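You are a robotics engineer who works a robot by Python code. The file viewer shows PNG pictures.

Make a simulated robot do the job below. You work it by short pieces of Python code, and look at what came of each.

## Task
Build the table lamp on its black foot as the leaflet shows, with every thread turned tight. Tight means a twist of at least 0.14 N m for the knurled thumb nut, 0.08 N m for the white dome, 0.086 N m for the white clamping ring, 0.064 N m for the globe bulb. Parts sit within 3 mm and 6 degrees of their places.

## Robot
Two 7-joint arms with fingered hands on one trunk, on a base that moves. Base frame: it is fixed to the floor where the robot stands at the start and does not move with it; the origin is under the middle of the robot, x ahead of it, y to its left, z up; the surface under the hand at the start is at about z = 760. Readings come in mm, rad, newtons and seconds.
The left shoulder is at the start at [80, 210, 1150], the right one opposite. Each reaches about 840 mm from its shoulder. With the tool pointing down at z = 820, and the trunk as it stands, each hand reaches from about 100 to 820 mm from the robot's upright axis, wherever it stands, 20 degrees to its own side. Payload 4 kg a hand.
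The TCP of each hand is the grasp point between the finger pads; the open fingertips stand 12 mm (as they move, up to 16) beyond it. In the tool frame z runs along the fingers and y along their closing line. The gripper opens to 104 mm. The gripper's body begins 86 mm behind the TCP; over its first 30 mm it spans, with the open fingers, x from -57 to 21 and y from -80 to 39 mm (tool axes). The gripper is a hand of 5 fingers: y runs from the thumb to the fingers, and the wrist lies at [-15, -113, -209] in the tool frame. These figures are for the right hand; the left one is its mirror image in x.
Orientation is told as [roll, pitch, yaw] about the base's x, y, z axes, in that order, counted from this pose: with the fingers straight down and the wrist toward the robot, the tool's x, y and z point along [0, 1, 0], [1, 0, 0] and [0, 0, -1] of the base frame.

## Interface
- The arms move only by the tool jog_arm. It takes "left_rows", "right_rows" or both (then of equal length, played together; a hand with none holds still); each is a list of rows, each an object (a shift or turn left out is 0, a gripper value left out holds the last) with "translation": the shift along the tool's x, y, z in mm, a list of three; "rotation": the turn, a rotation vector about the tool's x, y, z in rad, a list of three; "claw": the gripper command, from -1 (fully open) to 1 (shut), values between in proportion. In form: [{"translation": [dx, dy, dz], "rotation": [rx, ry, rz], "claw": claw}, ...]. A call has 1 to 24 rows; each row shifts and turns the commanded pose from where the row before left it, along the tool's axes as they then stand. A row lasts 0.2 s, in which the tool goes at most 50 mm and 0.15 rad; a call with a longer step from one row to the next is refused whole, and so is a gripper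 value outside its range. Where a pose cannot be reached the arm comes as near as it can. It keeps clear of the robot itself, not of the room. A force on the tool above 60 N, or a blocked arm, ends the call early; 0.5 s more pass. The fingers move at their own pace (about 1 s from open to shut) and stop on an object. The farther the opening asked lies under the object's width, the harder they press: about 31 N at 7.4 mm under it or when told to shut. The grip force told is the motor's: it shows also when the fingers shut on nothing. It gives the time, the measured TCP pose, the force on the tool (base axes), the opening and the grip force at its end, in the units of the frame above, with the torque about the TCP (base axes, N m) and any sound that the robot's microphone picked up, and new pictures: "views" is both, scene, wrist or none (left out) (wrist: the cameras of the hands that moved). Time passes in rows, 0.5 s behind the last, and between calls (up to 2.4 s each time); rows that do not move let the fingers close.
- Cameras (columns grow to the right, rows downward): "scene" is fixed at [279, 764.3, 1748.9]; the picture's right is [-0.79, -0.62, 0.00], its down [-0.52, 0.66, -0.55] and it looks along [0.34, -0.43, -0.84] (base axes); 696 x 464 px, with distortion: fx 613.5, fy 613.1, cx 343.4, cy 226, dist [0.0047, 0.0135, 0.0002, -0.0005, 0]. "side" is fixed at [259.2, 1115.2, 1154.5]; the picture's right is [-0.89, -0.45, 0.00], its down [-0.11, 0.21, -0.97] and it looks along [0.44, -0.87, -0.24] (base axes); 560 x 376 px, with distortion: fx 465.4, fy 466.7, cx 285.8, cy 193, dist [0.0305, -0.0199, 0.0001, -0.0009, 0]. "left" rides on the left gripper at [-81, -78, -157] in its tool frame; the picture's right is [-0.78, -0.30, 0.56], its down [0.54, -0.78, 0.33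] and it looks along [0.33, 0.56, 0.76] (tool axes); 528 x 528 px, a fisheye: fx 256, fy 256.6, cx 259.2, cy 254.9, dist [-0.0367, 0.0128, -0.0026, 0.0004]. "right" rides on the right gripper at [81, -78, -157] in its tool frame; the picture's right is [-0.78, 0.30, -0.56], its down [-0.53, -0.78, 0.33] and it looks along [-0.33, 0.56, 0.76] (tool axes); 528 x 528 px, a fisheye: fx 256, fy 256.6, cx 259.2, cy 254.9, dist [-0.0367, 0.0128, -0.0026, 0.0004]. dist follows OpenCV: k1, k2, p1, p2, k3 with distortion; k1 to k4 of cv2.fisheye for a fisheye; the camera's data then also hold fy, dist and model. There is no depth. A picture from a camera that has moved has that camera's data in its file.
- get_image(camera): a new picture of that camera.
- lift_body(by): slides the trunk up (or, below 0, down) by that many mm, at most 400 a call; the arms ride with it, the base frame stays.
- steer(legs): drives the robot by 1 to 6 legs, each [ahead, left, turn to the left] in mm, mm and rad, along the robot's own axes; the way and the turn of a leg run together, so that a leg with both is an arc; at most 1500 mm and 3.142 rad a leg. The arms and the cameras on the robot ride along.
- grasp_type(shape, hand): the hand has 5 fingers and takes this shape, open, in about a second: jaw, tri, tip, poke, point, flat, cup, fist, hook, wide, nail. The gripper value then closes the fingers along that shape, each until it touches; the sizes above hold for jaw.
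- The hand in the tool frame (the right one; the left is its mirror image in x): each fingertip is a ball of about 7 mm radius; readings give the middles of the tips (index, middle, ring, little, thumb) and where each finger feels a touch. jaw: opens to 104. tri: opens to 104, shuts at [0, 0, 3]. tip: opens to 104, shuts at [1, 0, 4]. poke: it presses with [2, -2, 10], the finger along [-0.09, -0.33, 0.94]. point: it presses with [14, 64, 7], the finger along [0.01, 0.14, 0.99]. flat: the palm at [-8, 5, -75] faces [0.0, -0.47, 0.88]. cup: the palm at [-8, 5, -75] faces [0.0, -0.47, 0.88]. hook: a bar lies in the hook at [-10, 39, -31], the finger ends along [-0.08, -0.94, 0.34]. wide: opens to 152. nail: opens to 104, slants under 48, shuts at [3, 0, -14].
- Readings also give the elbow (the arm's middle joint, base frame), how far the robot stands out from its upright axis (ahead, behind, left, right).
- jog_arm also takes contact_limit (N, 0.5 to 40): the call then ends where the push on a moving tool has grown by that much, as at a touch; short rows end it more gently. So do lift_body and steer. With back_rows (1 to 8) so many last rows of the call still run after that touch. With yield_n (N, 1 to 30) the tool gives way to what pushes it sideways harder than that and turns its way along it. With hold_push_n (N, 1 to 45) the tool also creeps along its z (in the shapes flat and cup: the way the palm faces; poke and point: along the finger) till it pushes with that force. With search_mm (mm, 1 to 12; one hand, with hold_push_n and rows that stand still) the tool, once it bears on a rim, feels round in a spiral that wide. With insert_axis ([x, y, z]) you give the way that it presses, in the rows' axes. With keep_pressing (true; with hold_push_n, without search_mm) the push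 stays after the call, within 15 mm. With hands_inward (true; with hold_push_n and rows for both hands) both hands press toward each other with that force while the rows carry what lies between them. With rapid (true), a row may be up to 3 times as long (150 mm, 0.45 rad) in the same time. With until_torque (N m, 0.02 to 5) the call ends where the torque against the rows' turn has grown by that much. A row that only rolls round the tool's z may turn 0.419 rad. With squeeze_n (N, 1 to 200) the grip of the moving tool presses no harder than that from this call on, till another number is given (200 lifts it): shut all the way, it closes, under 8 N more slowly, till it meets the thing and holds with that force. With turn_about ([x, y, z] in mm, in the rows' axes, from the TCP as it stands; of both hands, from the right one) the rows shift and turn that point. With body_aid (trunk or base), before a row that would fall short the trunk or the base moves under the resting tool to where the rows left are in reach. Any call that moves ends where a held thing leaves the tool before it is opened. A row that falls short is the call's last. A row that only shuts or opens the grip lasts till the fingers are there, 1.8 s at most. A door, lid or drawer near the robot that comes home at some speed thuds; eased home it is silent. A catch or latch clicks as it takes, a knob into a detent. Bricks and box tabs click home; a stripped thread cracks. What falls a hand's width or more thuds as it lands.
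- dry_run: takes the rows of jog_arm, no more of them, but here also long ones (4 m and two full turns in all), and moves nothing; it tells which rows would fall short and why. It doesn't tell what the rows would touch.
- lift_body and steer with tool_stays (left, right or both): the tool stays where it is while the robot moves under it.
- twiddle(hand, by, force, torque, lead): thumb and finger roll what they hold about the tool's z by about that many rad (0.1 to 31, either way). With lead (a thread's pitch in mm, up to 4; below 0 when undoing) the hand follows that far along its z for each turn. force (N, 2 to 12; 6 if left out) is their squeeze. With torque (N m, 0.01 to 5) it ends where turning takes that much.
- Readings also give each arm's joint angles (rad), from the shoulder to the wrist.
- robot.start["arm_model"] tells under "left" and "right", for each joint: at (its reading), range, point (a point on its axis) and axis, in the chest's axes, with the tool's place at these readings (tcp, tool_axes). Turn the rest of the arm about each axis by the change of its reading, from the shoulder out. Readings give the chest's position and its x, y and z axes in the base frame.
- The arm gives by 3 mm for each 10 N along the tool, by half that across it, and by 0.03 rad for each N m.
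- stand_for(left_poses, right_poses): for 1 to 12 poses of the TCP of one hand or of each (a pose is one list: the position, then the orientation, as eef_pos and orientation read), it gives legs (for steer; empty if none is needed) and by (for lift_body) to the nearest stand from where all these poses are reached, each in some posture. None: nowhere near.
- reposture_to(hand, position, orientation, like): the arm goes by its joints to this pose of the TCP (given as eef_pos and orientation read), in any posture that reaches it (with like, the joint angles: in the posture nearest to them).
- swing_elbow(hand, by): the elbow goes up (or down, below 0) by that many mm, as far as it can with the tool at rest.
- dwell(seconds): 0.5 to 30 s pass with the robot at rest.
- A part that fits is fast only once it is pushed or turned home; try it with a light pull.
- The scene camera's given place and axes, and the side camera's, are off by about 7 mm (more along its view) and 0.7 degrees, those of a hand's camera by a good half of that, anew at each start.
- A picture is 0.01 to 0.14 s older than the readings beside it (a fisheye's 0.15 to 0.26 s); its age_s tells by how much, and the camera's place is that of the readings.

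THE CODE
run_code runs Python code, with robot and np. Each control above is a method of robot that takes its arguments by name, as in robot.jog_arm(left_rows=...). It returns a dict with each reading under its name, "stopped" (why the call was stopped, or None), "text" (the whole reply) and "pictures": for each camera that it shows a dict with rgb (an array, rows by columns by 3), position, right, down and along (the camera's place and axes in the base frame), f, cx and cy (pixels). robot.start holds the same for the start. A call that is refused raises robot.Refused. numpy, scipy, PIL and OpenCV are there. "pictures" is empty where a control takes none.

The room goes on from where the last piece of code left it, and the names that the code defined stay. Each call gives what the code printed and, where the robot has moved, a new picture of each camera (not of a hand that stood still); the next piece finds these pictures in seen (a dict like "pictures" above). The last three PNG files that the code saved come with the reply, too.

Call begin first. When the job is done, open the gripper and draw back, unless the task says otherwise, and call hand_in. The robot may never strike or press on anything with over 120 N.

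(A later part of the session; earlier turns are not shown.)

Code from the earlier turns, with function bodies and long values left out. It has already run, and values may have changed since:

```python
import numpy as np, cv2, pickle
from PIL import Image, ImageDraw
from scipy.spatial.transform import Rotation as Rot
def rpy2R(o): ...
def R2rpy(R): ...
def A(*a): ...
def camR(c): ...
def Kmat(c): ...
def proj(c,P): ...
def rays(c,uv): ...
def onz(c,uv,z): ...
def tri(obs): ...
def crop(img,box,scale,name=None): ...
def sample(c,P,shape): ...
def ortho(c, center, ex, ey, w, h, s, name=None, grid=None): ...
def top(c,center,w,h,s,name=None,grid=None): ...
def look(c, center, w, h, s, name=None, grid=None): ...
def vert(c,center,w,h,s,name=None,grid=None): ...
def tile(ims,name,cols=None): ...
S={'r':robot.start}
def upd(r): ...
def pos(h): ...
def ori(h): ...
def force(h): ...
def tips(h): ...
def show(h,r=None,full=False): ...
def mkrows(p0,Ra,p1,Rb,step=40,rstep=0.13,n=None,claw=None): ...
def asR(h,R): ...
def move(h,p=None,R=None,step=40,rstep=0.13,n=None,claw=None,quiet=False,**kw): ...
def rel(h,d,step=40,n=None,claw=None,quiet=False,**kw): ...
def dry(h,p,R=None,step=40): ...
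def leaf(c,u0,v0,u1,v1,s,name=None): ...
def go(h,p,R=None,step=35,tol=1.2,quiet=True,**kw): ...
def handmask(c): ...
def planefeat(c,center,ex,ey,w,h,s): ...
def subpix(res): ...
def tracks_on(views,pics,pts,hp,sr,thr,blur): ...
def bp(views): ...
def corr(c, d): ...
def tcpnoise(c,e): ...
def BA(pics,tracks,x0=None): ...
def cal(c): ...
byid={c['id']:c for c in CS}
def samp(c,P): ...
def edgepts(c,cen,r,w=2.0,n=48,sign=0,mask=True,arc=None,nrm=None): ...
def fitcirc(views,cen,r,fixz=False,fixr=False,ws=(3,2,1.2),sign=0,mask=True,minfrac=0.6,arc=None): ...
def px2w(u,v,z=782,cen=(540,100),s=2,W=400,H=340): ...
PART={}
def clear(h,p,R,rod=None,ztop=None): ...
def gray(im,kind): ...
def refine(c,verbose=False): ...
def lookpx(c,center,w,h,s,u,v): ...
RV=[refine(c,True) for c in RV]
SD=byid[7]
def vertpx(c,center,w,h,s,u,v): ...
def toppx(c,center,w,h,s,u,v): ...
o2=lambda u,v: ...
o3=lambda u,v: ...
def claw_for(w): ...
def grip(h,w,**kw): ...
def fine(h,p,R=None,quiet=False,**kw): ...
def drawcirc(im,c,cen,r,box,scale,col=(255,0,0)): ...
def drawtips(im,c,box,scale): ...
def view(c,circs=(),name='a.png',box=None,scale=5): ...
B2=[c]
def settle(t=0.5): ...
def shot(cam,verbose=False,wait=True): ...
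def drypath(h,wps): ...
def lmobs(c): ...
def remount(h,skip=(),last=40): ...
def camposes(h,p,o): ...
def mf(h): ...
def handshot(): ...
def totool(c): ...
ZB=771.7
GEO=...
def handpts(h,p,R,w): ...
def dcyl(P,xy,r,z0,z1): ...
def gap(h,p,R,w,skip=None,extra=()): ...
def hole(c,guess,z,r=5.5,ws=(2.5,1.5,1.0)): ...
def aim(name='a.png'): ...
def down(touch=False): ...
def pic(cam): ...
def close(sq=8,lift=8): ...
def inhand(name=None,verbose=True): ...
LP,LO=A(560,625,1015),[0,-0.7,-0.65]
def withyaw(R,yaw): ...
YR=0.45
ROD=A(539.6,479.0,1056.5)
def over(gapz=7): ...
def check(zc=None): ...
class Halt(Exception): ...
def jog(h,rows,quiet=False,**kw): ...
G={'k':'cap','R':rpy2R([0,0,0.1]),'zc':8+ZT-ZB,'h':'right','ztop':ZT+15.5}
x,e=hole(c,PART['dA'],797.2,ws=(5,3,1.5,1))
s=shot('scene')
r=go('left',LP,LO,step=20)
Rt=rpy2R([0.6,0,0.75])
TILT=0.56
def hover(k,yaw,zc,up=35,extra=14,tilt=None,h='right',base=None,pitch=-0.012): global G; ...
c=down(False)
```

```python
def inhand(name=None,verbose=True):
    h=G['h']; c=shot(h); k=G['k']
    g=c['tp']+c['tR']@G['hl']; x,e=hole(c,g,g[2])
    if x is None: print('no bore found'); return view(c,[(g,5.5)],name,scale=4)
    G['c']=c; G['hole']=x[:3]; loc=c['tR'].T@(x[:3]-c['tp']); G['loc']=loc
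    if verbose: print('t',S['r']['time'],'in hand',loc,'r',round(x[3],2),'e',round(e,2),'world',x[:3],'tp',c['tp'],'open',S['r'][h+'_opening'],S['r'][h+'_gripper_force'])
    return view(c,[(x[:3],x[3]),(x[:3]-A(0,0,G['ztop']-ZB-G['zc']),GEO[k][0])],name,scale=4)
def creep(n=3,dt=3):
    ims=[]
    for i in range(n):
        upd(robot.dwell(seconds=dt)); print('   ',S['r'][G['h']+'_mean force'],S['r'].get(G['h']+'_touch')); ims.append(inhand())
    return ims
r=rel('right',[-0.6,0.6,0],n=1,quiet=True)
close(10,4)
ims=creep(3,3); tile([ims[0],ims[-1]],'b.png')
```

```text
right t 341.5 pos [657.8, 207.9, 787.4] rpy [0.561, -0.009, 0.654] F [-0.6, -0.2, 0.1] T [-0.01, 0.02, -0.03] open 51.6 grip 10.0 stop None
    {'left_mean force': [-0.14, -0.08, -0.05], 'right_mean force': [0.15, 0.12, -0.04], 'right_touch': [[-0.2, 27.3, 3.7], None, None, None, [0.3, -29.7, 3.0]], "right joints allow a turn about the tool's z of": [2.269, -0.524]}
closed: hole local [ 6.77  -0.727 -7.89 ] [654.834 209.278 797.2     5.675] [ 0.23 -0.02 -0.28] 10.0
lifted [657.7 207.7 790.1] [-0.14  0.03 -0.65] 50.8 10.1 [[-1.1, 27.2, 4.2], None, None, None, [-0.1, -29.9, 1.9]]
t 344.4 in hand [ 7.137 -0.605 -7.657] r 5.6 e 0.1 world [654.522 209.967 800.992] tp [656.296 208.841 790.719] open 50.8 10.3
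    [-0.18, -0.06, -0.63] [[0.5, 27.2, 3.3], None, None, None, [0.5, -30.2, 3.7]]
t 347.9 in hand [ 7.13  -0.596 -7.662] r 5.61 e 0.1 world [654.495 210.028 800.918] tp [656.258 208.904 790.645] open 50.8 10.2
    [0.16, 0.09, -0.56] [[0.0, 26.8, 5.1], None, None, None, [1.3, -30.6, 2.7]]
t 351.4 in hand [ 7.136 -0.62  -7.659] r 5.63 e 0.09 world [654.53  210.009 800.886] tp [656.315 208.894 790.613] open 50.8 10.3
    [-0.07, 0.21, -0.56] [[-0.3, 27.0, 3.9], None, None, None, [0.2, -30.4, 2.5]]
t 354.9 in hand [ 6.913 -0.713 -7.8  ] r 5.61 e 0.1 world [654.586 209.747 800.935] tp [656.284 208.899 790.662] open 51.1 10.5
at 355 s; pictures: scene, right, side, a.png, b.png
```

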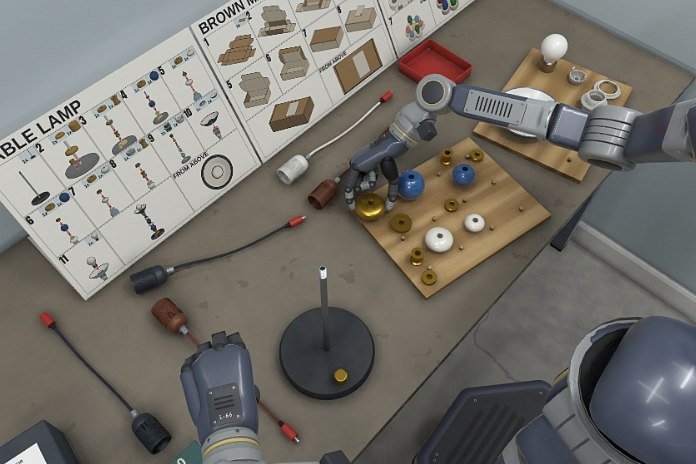

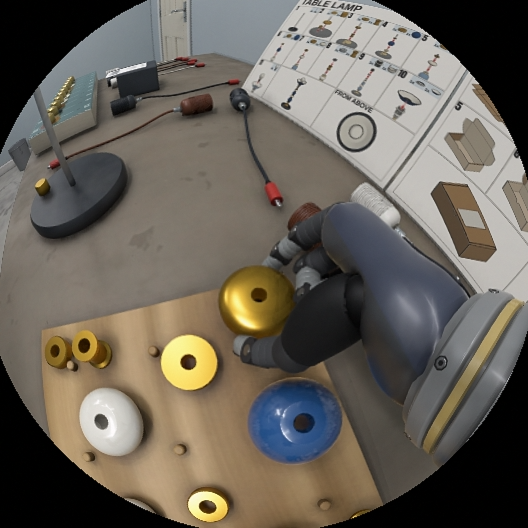

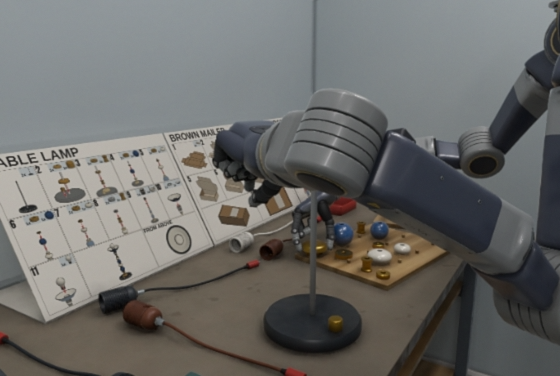

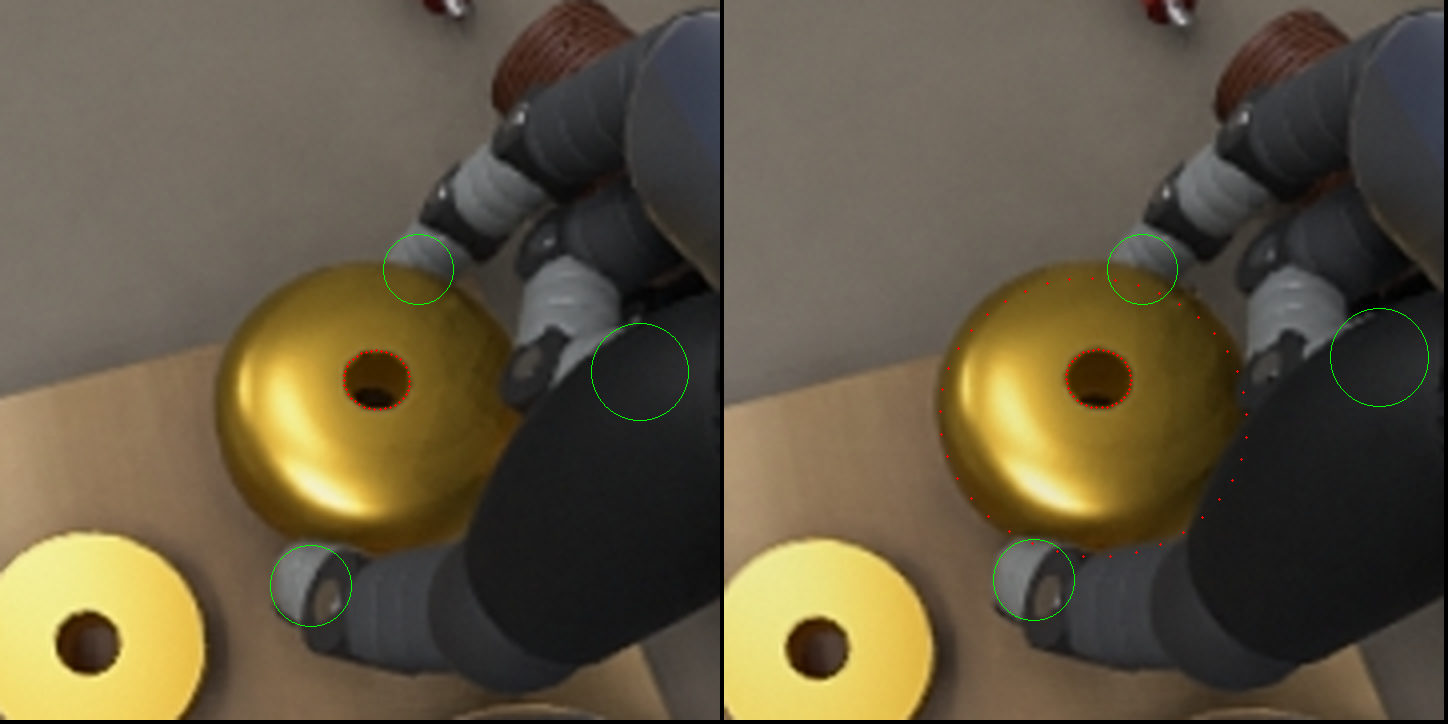

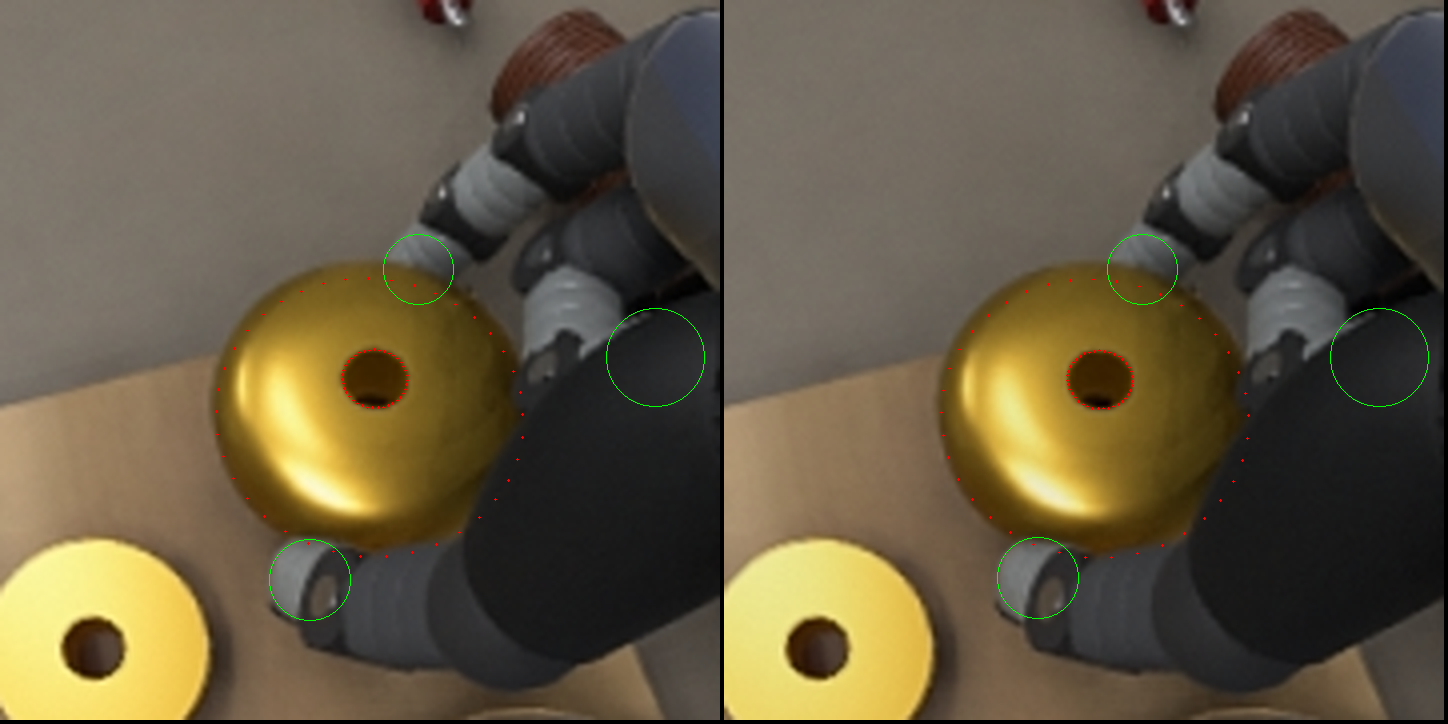

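```python
def ease(h,p,R=None,vmax=22,wmax=0.09,claw=None,quiet=True,**kw):
    p0=pos(h);Ra=ori(h);Rb=asR(h,R); d=np.array(p,float)-p0; rv=Rot.from_matrix(Ra.T@Rb).as_rotvec()
    n=int(np.clip(np.ceil(1.5*max(np.linalg.norm(d)/vmax,np.linalg.norm(rv)/wmax))+1,3,24))
    t=np.linspace(0,1,n+1); s=np.diff(t*t*(3-2*t)); rows=[];R=Ra.copy()
    for a in s:
        row={'translation':(R.T@(d*a)).tolist(),'rotation':(rv*a).tolist()}
        if claw is not None: row['claw']=claw
        rows.append(row); R=R@Rot.from_rotvec(rv*a).as_matrix()
    dr=robot.dry_run(**{h+'_rows':rows})
    if not dr['text'].startswith('every'): raise Halt(dr['text'])
    return jog(h,rows,quiet,**kw)
def carry():
    h='right'; R=withyaw(G['R'],YR); p=pos(h)
    ease(h,[p[0],p[1],max(880,p[2])],None,vmax=15)
    ease(h,[590,350,890],R); i1=inhand()
    ease(h,[570,390,1110],R); i2=inhand(); tile([i1,i2],'b.png'); print(S['r']['right_elbow'])
def over(gapz=7):
    h='right'; hh=G['hh']
    R=withyaw(G['R'],YR); tgt=A(ROD[0],ROD[1],ROD[2]+gapz+hh)-R@G['loc']
    r=ease(h,A(tgt[0],tgt[1],max(pos(h)[2],tgt[2]+10)),R,vmax=16); r=ease(h,tgt,R,vmax=8); show(h); print(r['right_elbow'])
    return check()
def check(zc=None):
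    i1=inhand(); c=G['c']; d=ROD-G['hole']; print('rod - bore',d)
    l=shot('left',wait=False); zc=zc or G['hole'][2]-G['hh']
    im=Image.fromarray(vert(l,[ROD[0],ROD[1],round(zc/5)*5],72,72,10,grid=5)); G['l']=l
    tile([i1,im],'a.png'); print('grid centre z',round(zc/5)*5); return d
carry(); d=over()
```

```text
t 360.6 in hand [ 7.028 -0.925 -7.731] r 5.7 e 0.1 world [586.425 351.838 899.597] tp [588.168 350.63  889.325] open 51.1 9.8
t 364.9 in hand [ 7.068 -0.791 -7.704] r 5.68 e 0.09 world [ 568.027  391.686 1119.143] tp [ 569.665  390.369 1108.871] open 50.6 9.7
[441.1, 18.1, 1079.5]
right t 369.6 pos [541.7, 476.6, 1070.4] rpy [0.559, -0.015, 0.445] F [-0.1, 0.9, -0.5] T [0.01, -0.04, 0.01] open 50.6 grip 9.6 stop None
    {'right_touch': [[-0.4, 27.4, 3.6], None, None, None, [1.1, -29.7, 2.9]], "right joints allow a turn about the tool's z of": [2.269, -2.443]}
[449.4, 68.2, 1068.9]
t 370.1 in hand [ 7.057 -0.766 -7.711] r 5.66 e 0.09 world [ 540.371  477.133 1080.941] tp [ 542.004  475.831 1070.67 ] open 50.6 10.0
rod - bore [ -0.771   1.867 -24.441]
grid centre z 1065
at 370 s; pictures: scene, right, side, b.png, a.png
```

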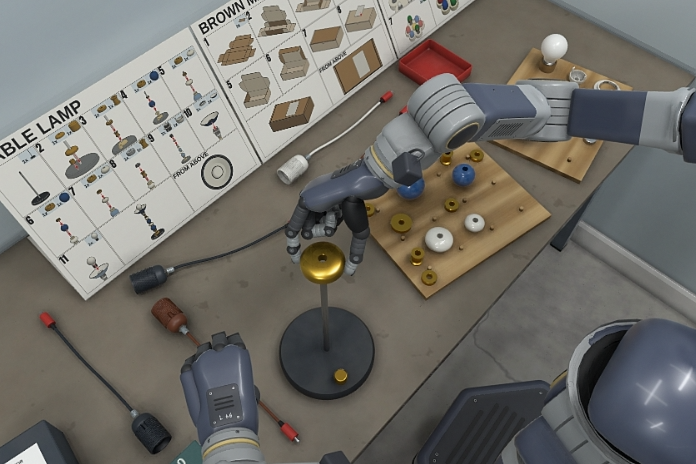

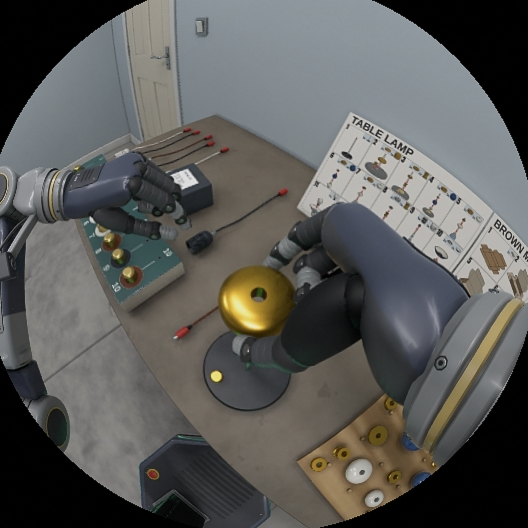

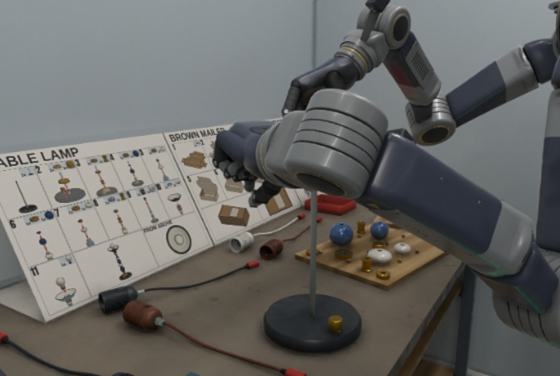

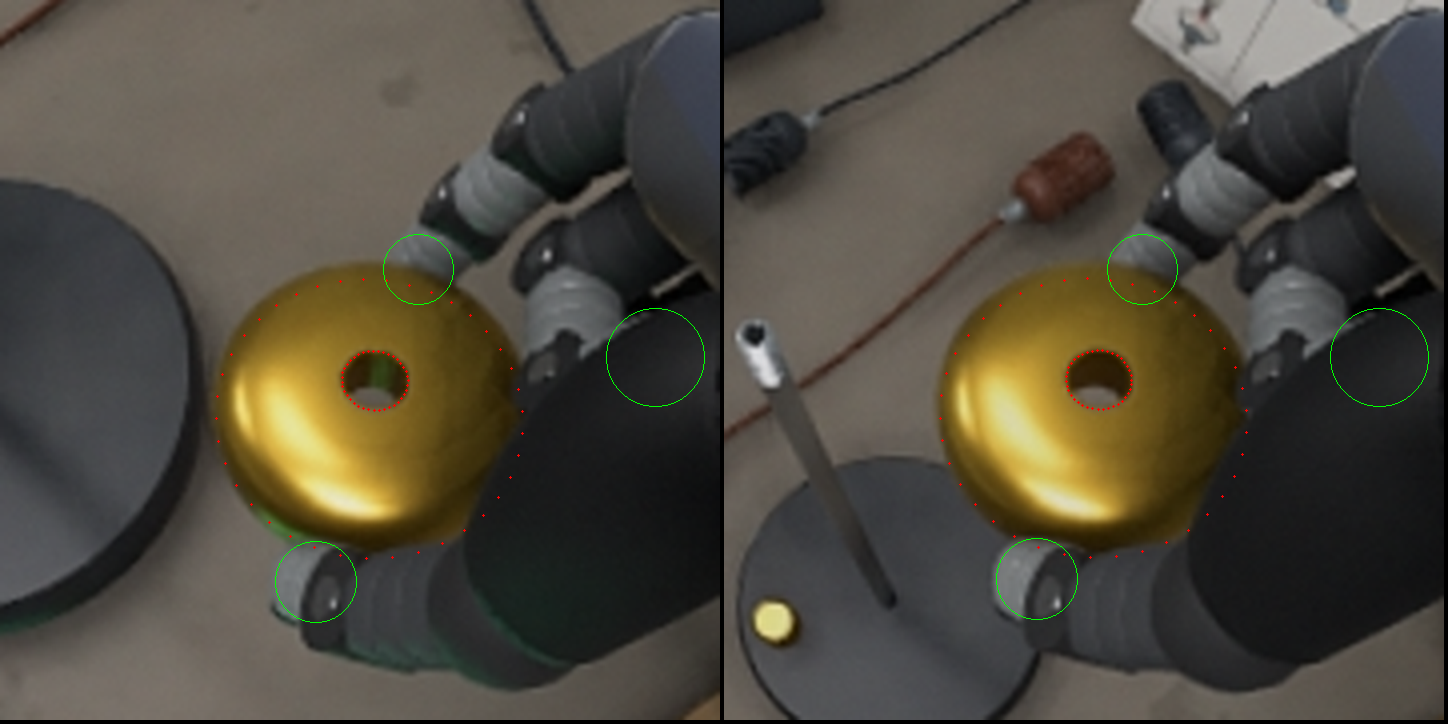

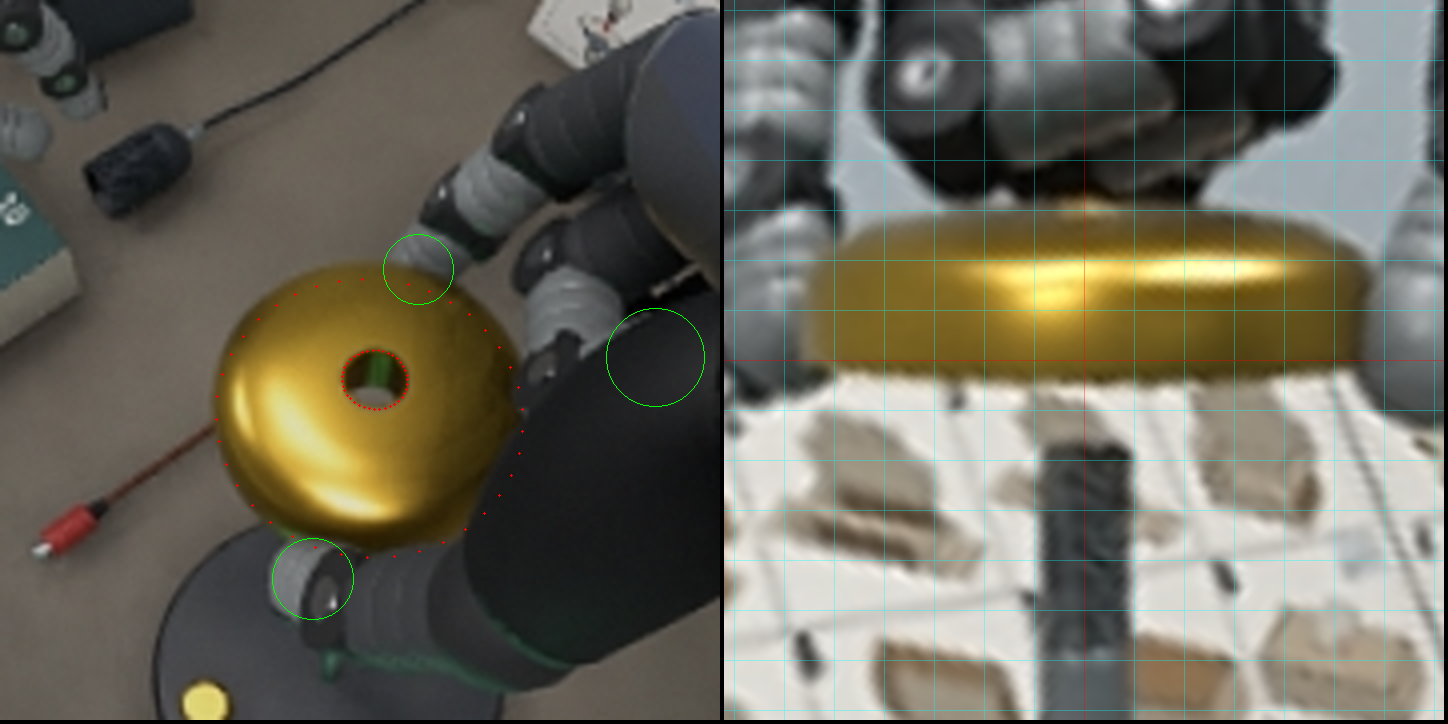

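```python
def foot(c):
    x,n,e=fitcirc([c],[ROD[0],ROD[1],778.5],79.6,fixz=True,ws=(3,2,1.5),minfrac=0.25); return x,e
for c in [RV[0],RV[1],RV[3],G['c']]: print(foot(c))
r=rel('right',[d[0]+0.2,d[1],-4],n=3,quiet=True)
d=check(); print(foot(G['c']))
```

```text
(array([539.841, 479.065, 778.5  ,  80.016]), np.float64(0.24175318141562485))
(array([540.158, 479.022, 778.5  ,  79.872]), np.float64(0.28300819586998216))
(array([538.253, 476.043, 778.5  ,  80.604]), np.float64(0.3646000753422314))
(array([539.828, 479.322, 778.5  ,  79.691]), np.float64(0.11879057742417842))
t 371.7 in hand [ 7.028 -0.775 -7.729] r 5.67 e 0.1 world [ 539.69   479.353 1076.103] tp [ 541.317  478.081 1065.833] open 50.6 9.8
rod - bore [ -0.09   -0.353 -19.603]
grid centre z 1060
(array([539.739, 479.526, 778.5  ,  79.605]), np.float64(0.2068366241449553))
at 372 s; pictures: scene, right, side, a.png
```

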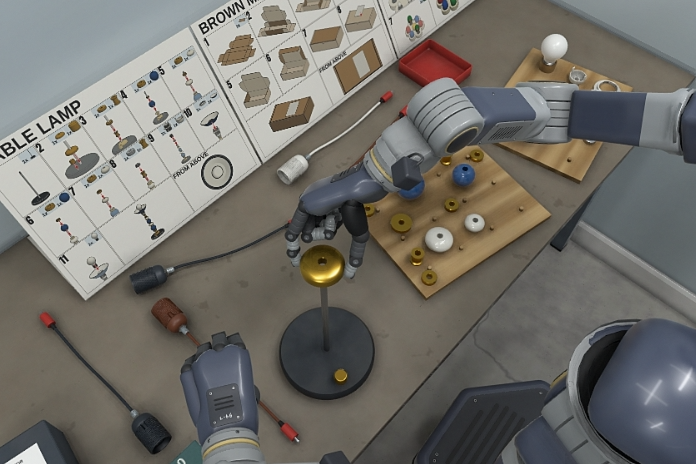

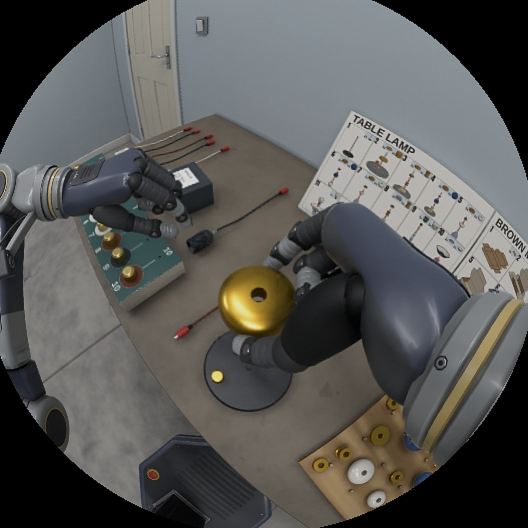

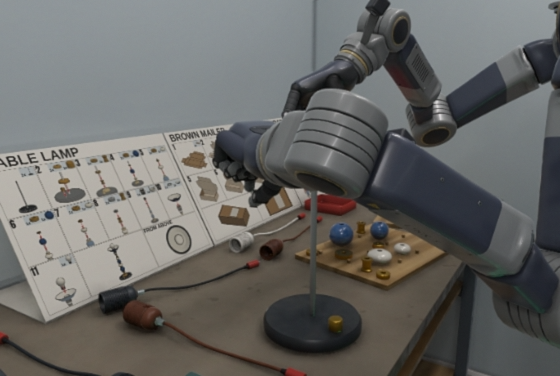

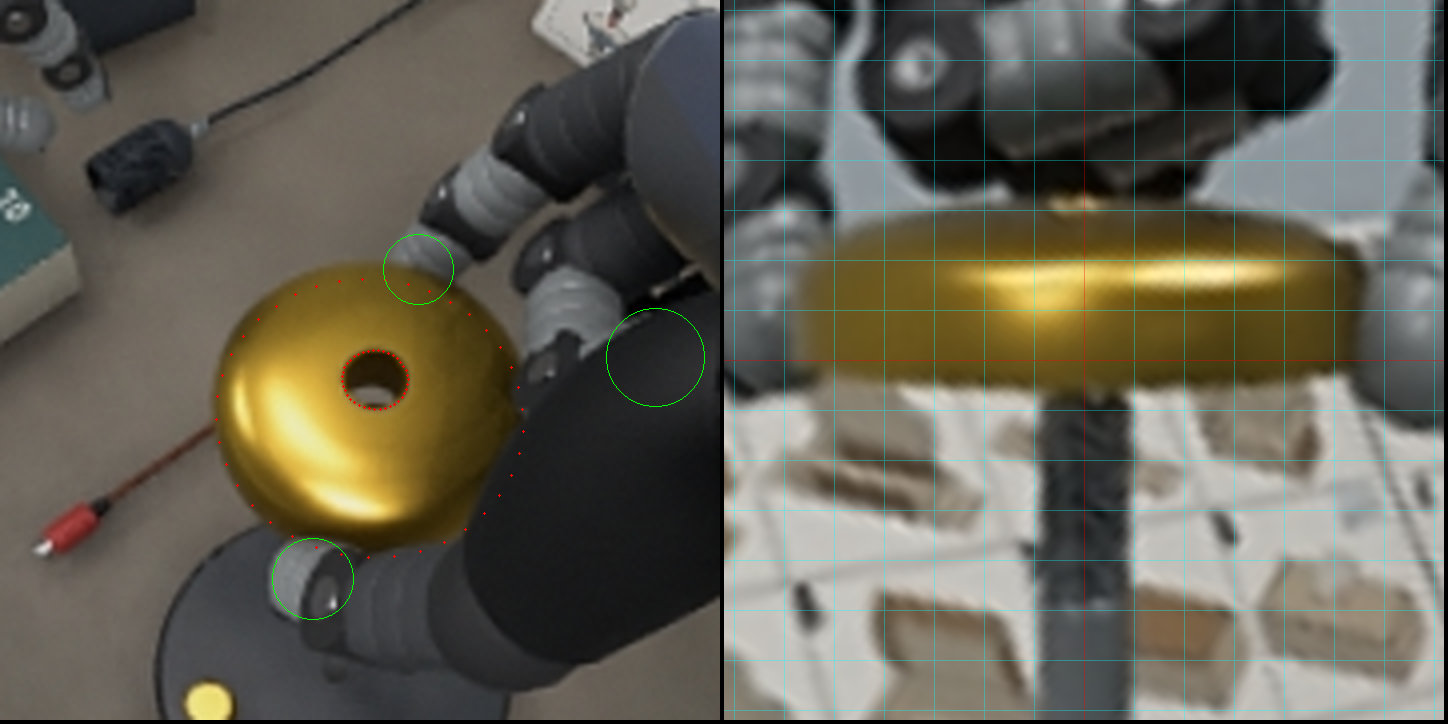

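```python
r=rel('right',[0,0,-22],step=1.0,contact_limit=2.0); print(mf('right'))
d=check()
```

```text
right t 376.4 pos [540.8, 478.7, 1045.3] rpy [0.559, -0.015, 0.445] F [0.6, -1.4, 1.2] T [0.0, 0.01, -0.02] open 50.4 grip 9.6 stop None
    {'right_touch': [[0.1, 26.3, 4.1], None, None, None, [1.5, -29.7, 3.1]], "right joints allow a turn about the tool's z of": [2.269, -2.618]}
[-0.27 -1.51  0.11]
t 377.5 in hand [ 6.973 -0.517 -7.759] r 3.86 e 0.16 world [ 540.197  479.772 1055.32 ] tp [ 541.578  478.449 1045.052] open 50.4 9.9
rod - bore [-0.597 -0.772  1.18 ]
grid centre z 1040
at 377 s; pictures: scene, right, side, a.png
```

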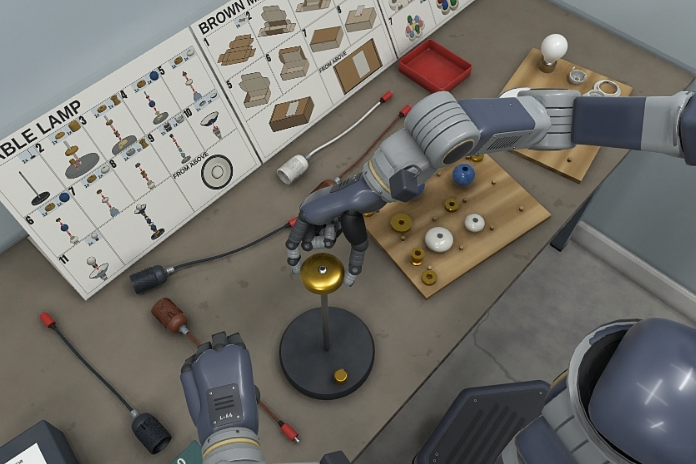

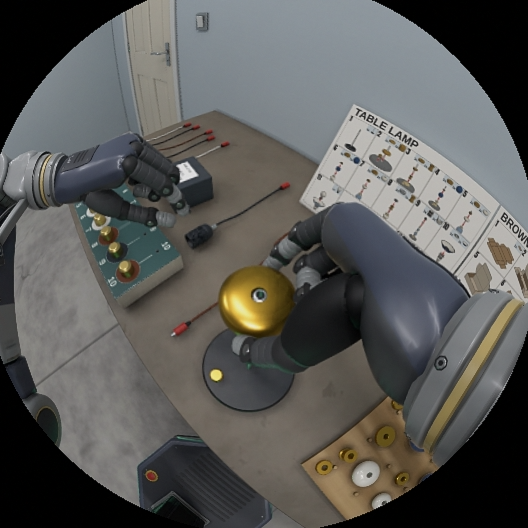

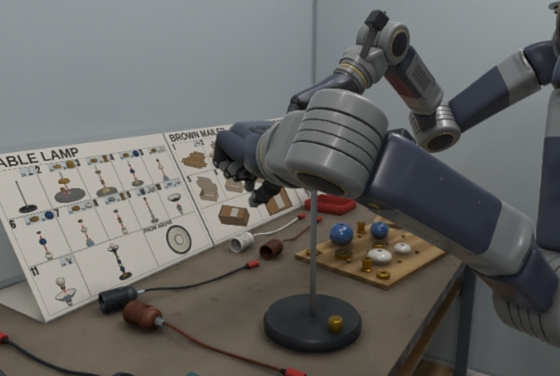

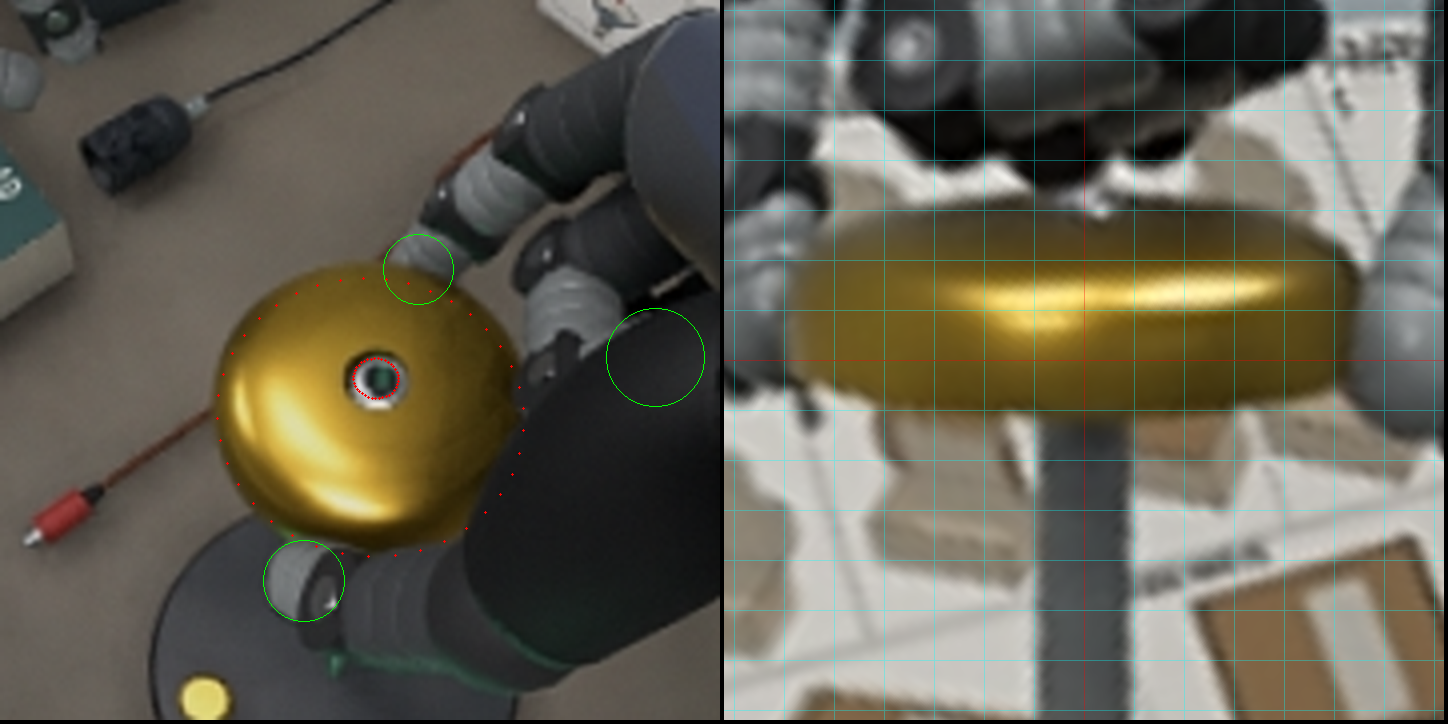

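```python
def slide(ztcp,stage=18,k=0.35,lim=3.0,verbose=True):
    h='right'; f=mf(h); drift=np.zeros(2); nst=0
    for it in range(40):
        z=pos(h)[2]; dz=max(-stage,ztcp-z)
        if dz>-1.0: break
        fl=np.where(np.abs(f[:2])>0.35,f[:2],0); corr_=np.clip(k*fl,-1.2,1.2); drift=0.7*drift+0.3*corr_
        R=ori(h); n=max(2,int(np.ceil(-dz/4.5)))
        rows=[{'translation':(R.T@A(corr_[0],corr_[1],0)).tolist()}]+mkrows(np.zeros(3),R,A(drift[0],drift[1],dz),R,n=n)
        r=upd(robot.jog_arm(right_rows=rows,contact_limit=lim))
        if 'left the tool' in str(r['stopped']) or any('out of reach' in q for q in r): show(h); raise Halt('slide')
        f=mf(h)
        if verbose: print(pos(h),f,'stop' if r['stopped'] else '',r.get('heard',''),[i for i,t in enumerate(r.get('right_touch',[])) if t])
        if f[2]>2.5: print('resisting'); break
        if np.linalg.norm(f[:2])>5: print('side force'); break
    return f
f=slide(960)
c=shot('right'); l=shot('left',wait=False); tile([crop(c,(150,150,400,400),3),vert(l,[ROD[0],ROD[1],1000],150,150,5)],'a.png')
```

```text
[ 540.4  477.7 1040.8] [ 0.88 -0.49  0.97] stop  [0, 4]
[ 541.2  476.9 1022.5] [-0.04  0.07 -0.45]   [0, 4]
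[ 542.   477.9 1005.5] [-0.05 -0.04 -0.37]   [0, 4]
[541.  478.  987.8] [1.18 0.87 0.26]   [0, 4]
[541.1 477.5 967. ] [-0.12 -0.03 -1.04]   [0, 4]
[542.1 479.  961.7] [-0.13 -0.14 -0.52]   [0, 4]
[542.8 478.5 958.9] [-0.33 -0.76 -0.05]   [0, 4]
at 392 s; pictures: scene, right, side, a.png
```

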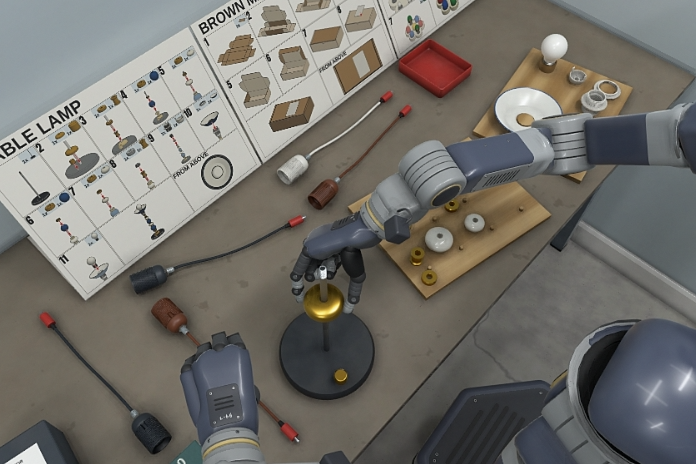

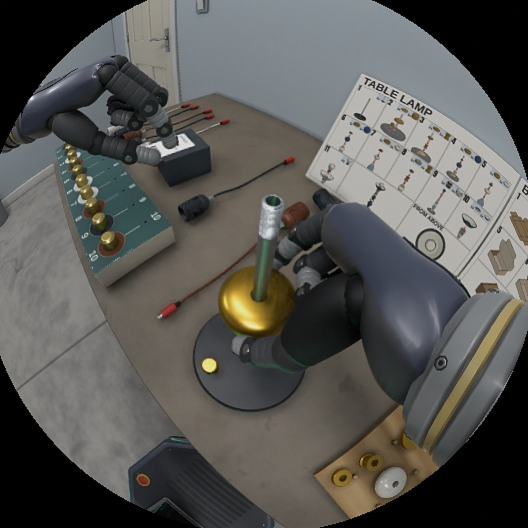

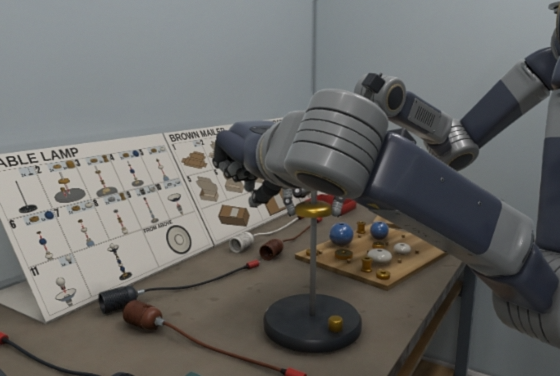

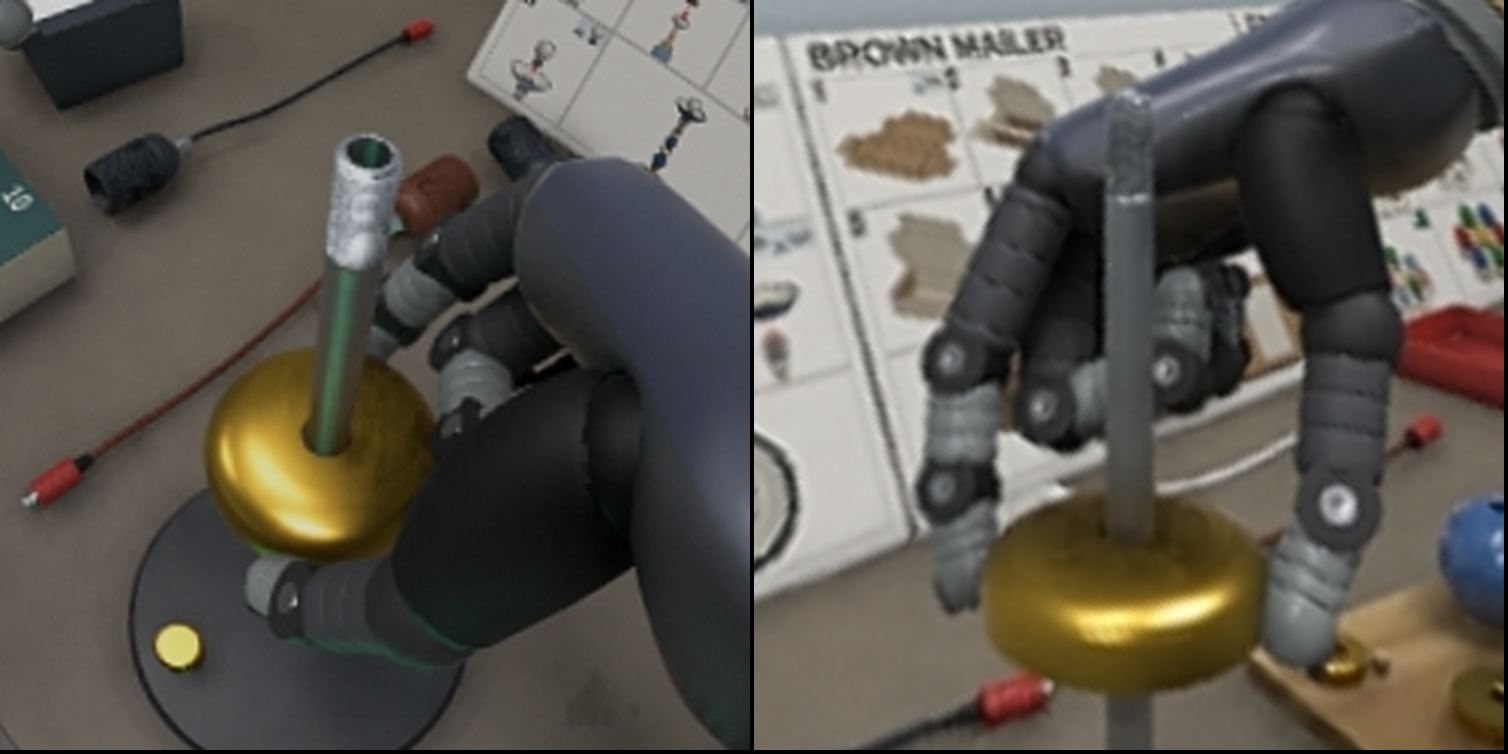

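```python
f=slide(794,stage=22)
r=rel('right',[0,0,-4],step=0.8,contact_limit=2); print(mf('right'))
def release(w,up=8,back=70):
    h='right'; r=grip(h,w)
    R=ori(h); lat=R[:,0].copy(); lat[2]=0; lat/=np.linalg.norm(lat)
    r=rel(h,A(0,0,up)-lat*3,step=4,quiet=True,contact_limit=4)
    if r['stopped']: raise Halt('release')
    r=rel(h,-lat*back+A(0,0,15),step=12,quiet=True,contact_limit=4)
    if r['stopped']: raise Halt('release')
def stackview(zc,hgt=100,name='a.png'):
    l=shot('left'); s=shot('side',wait=False); c=shot('right',wait=False)
    tile([vert(k,[ROD[0],ROD[1],zc],100,hgt,5,grid=10) for k in (l,s,c)],name)
release(76); stackview(800)
```

```text
[541.3 478.5 937.7] [ 0.05 -0.34 -0.26]   [0, 4]
[540.9 477.4 915.4] [ 0.21  0.23 -0.96]   [0, 4]
[542.  478.5 893.4] [ 0.35 -0.28 -0.73]   [0, 4]
[542.  477.  872.6] [ 0.16 -0.16 -0.59]   [0, 4]
[542.1 477.7 851.8] [-0.25  0.29 -0.48]   [0, 4]
[541.4 477.4 829.5] [-0.13  0.18 -0.56]   [0, 4]
[541.6 478.1 805.8] [-0.03 -0.26 -0.65]   [0, 4]
[541.  477.5 794.8] [-0.01  0.17 -0.65]   [0, 4]
right t 411.0 pos [542.3, 478.5, 795.0] rpy [0.559, -0.011, 0.447] F [0.0, -0.8, -0.4] T [0.01, 0.03, 0.01] open 50.8 grip 9.9 stop stopped in row 5 (right hand): the force on the tool changed by as much as was asked; the commanded pose now lies on the row's line, as far along as the tool got
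    {'right_touch': [[0.5, 26.9, 4.2], None, None, None, [1.3, -30.4, 2.8]], "right joints allow a turn about the tool's z of": [2.094, -0.349], 'stopped in row 5 (right hand)': "the force on the tool changed by as much as was asked; the commanded pose now lies on the row's line, as far along as the tool got"}
[-0.72 -0.85 -0.05]
right t 413.1 pos [542.5, 478.7, 795.2] rpy [0.558, -0.013, 0.448] F [0.8, 0.3, 0.1] T [-0.01, 0.03, -0.01] open 78.8 grip 0.1 stop None
    {'left_mean force': [-0.02, 0.08, -0.17], 'right_mean force': [0.01, 0.01, 0.24], "right joints allow a turn about the tool's z of": [2.094, -0.349]}
at 419 s; pictures: scene, right, side, a.png
```

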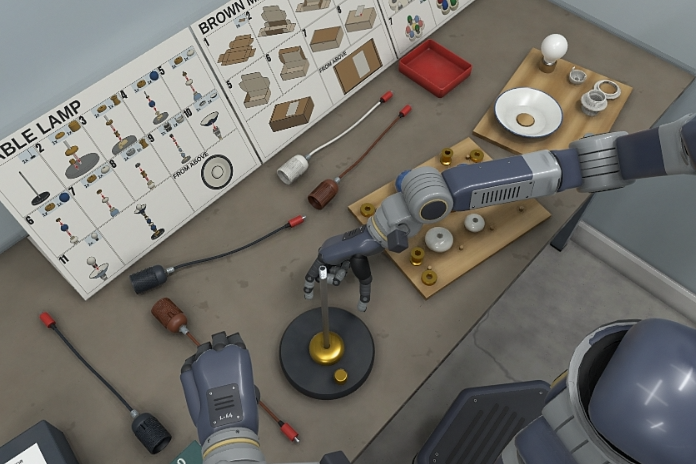

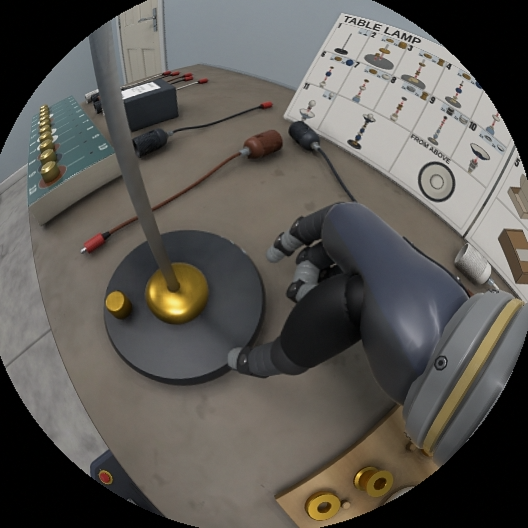

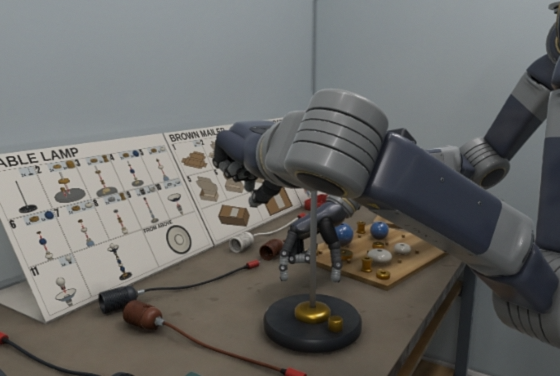

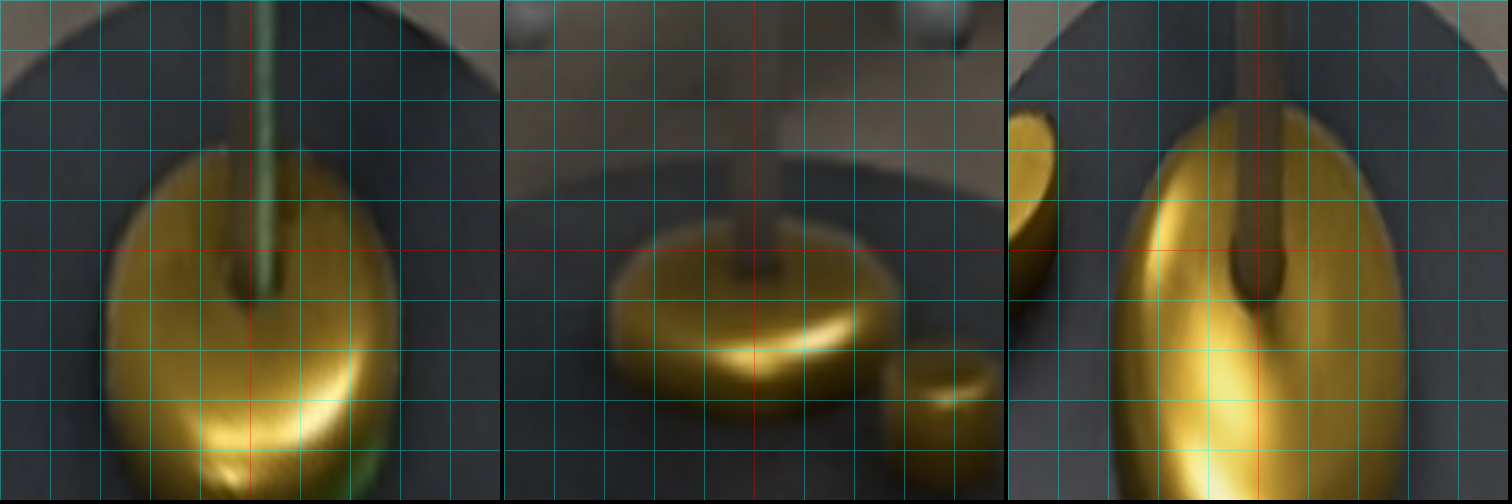

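```python
STACK=796.5
r=go('right',[570,380,900],None,step=25)
GEO['sp2']=(12.3,26,'c')
c=hover('sp2',-0.1,13,up=40,extra=16)
def flange(cs,k):
    return fitcirc(cs,PART[k][:3],12.1,ws=(1.5,1.2,1),mask=False),fitcirc(cs,PART[k][:3],5.5,mask=False)
PART['sp2'][:2]=(G['c']['tp']+G['d']+G['c']['tR'][:,2]*3.2)[:2]
print(flange([c,byid[24],byid[20],byid[21],byid[16]],'sp2'))
tile([vert(B2[1],[*PART[k][:2],785],50,50,10,grid=5) for k in('sp1','sp2')]+[vert(SD,[*PART[k][:2],785],50,50,10,grid=5) for k in('sp1','sp2')],'b.png',4)
```

```text
right t 424.8 pos [609.9, 13.9, 827.5] rpy [0.562, -0.011, -0.1] F [-0.8, 0.0, 0.4] T [0.02, 0.01, 0.04] open 41.9 grip 0.0 stop None
    {"right joints allow a turn about the tool's z of": [3.316, -2.094]}
elbow [190.8, -56.7, 947.8] q [1.412, 0.475, -1.222, 1.504, 1.028, -1.038, -0.024]
refine n 122 table 5 e [-0.621 -0.287 -0.142 -0.6    1.01   1.032] sd [0.093 0.131 0.198]
hole [610.66   13.833 797.7     5.54 ] 0.17 vs [610.774  14.028 797.153] to go [ -0.603  -1.746 -40.46 ] rot err [-0.003 -0.     0.001]
((array([611.   ,  13.903, 796.68 ,  12.031]), 5, np.float64(0.27549514632736916)), (array([611.1  ,  14.059, 796.62 ,   5.452]), 5, np.float64(0.29996619299264626)))
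at 425 s; pictures: scene, right, side, a.png
```

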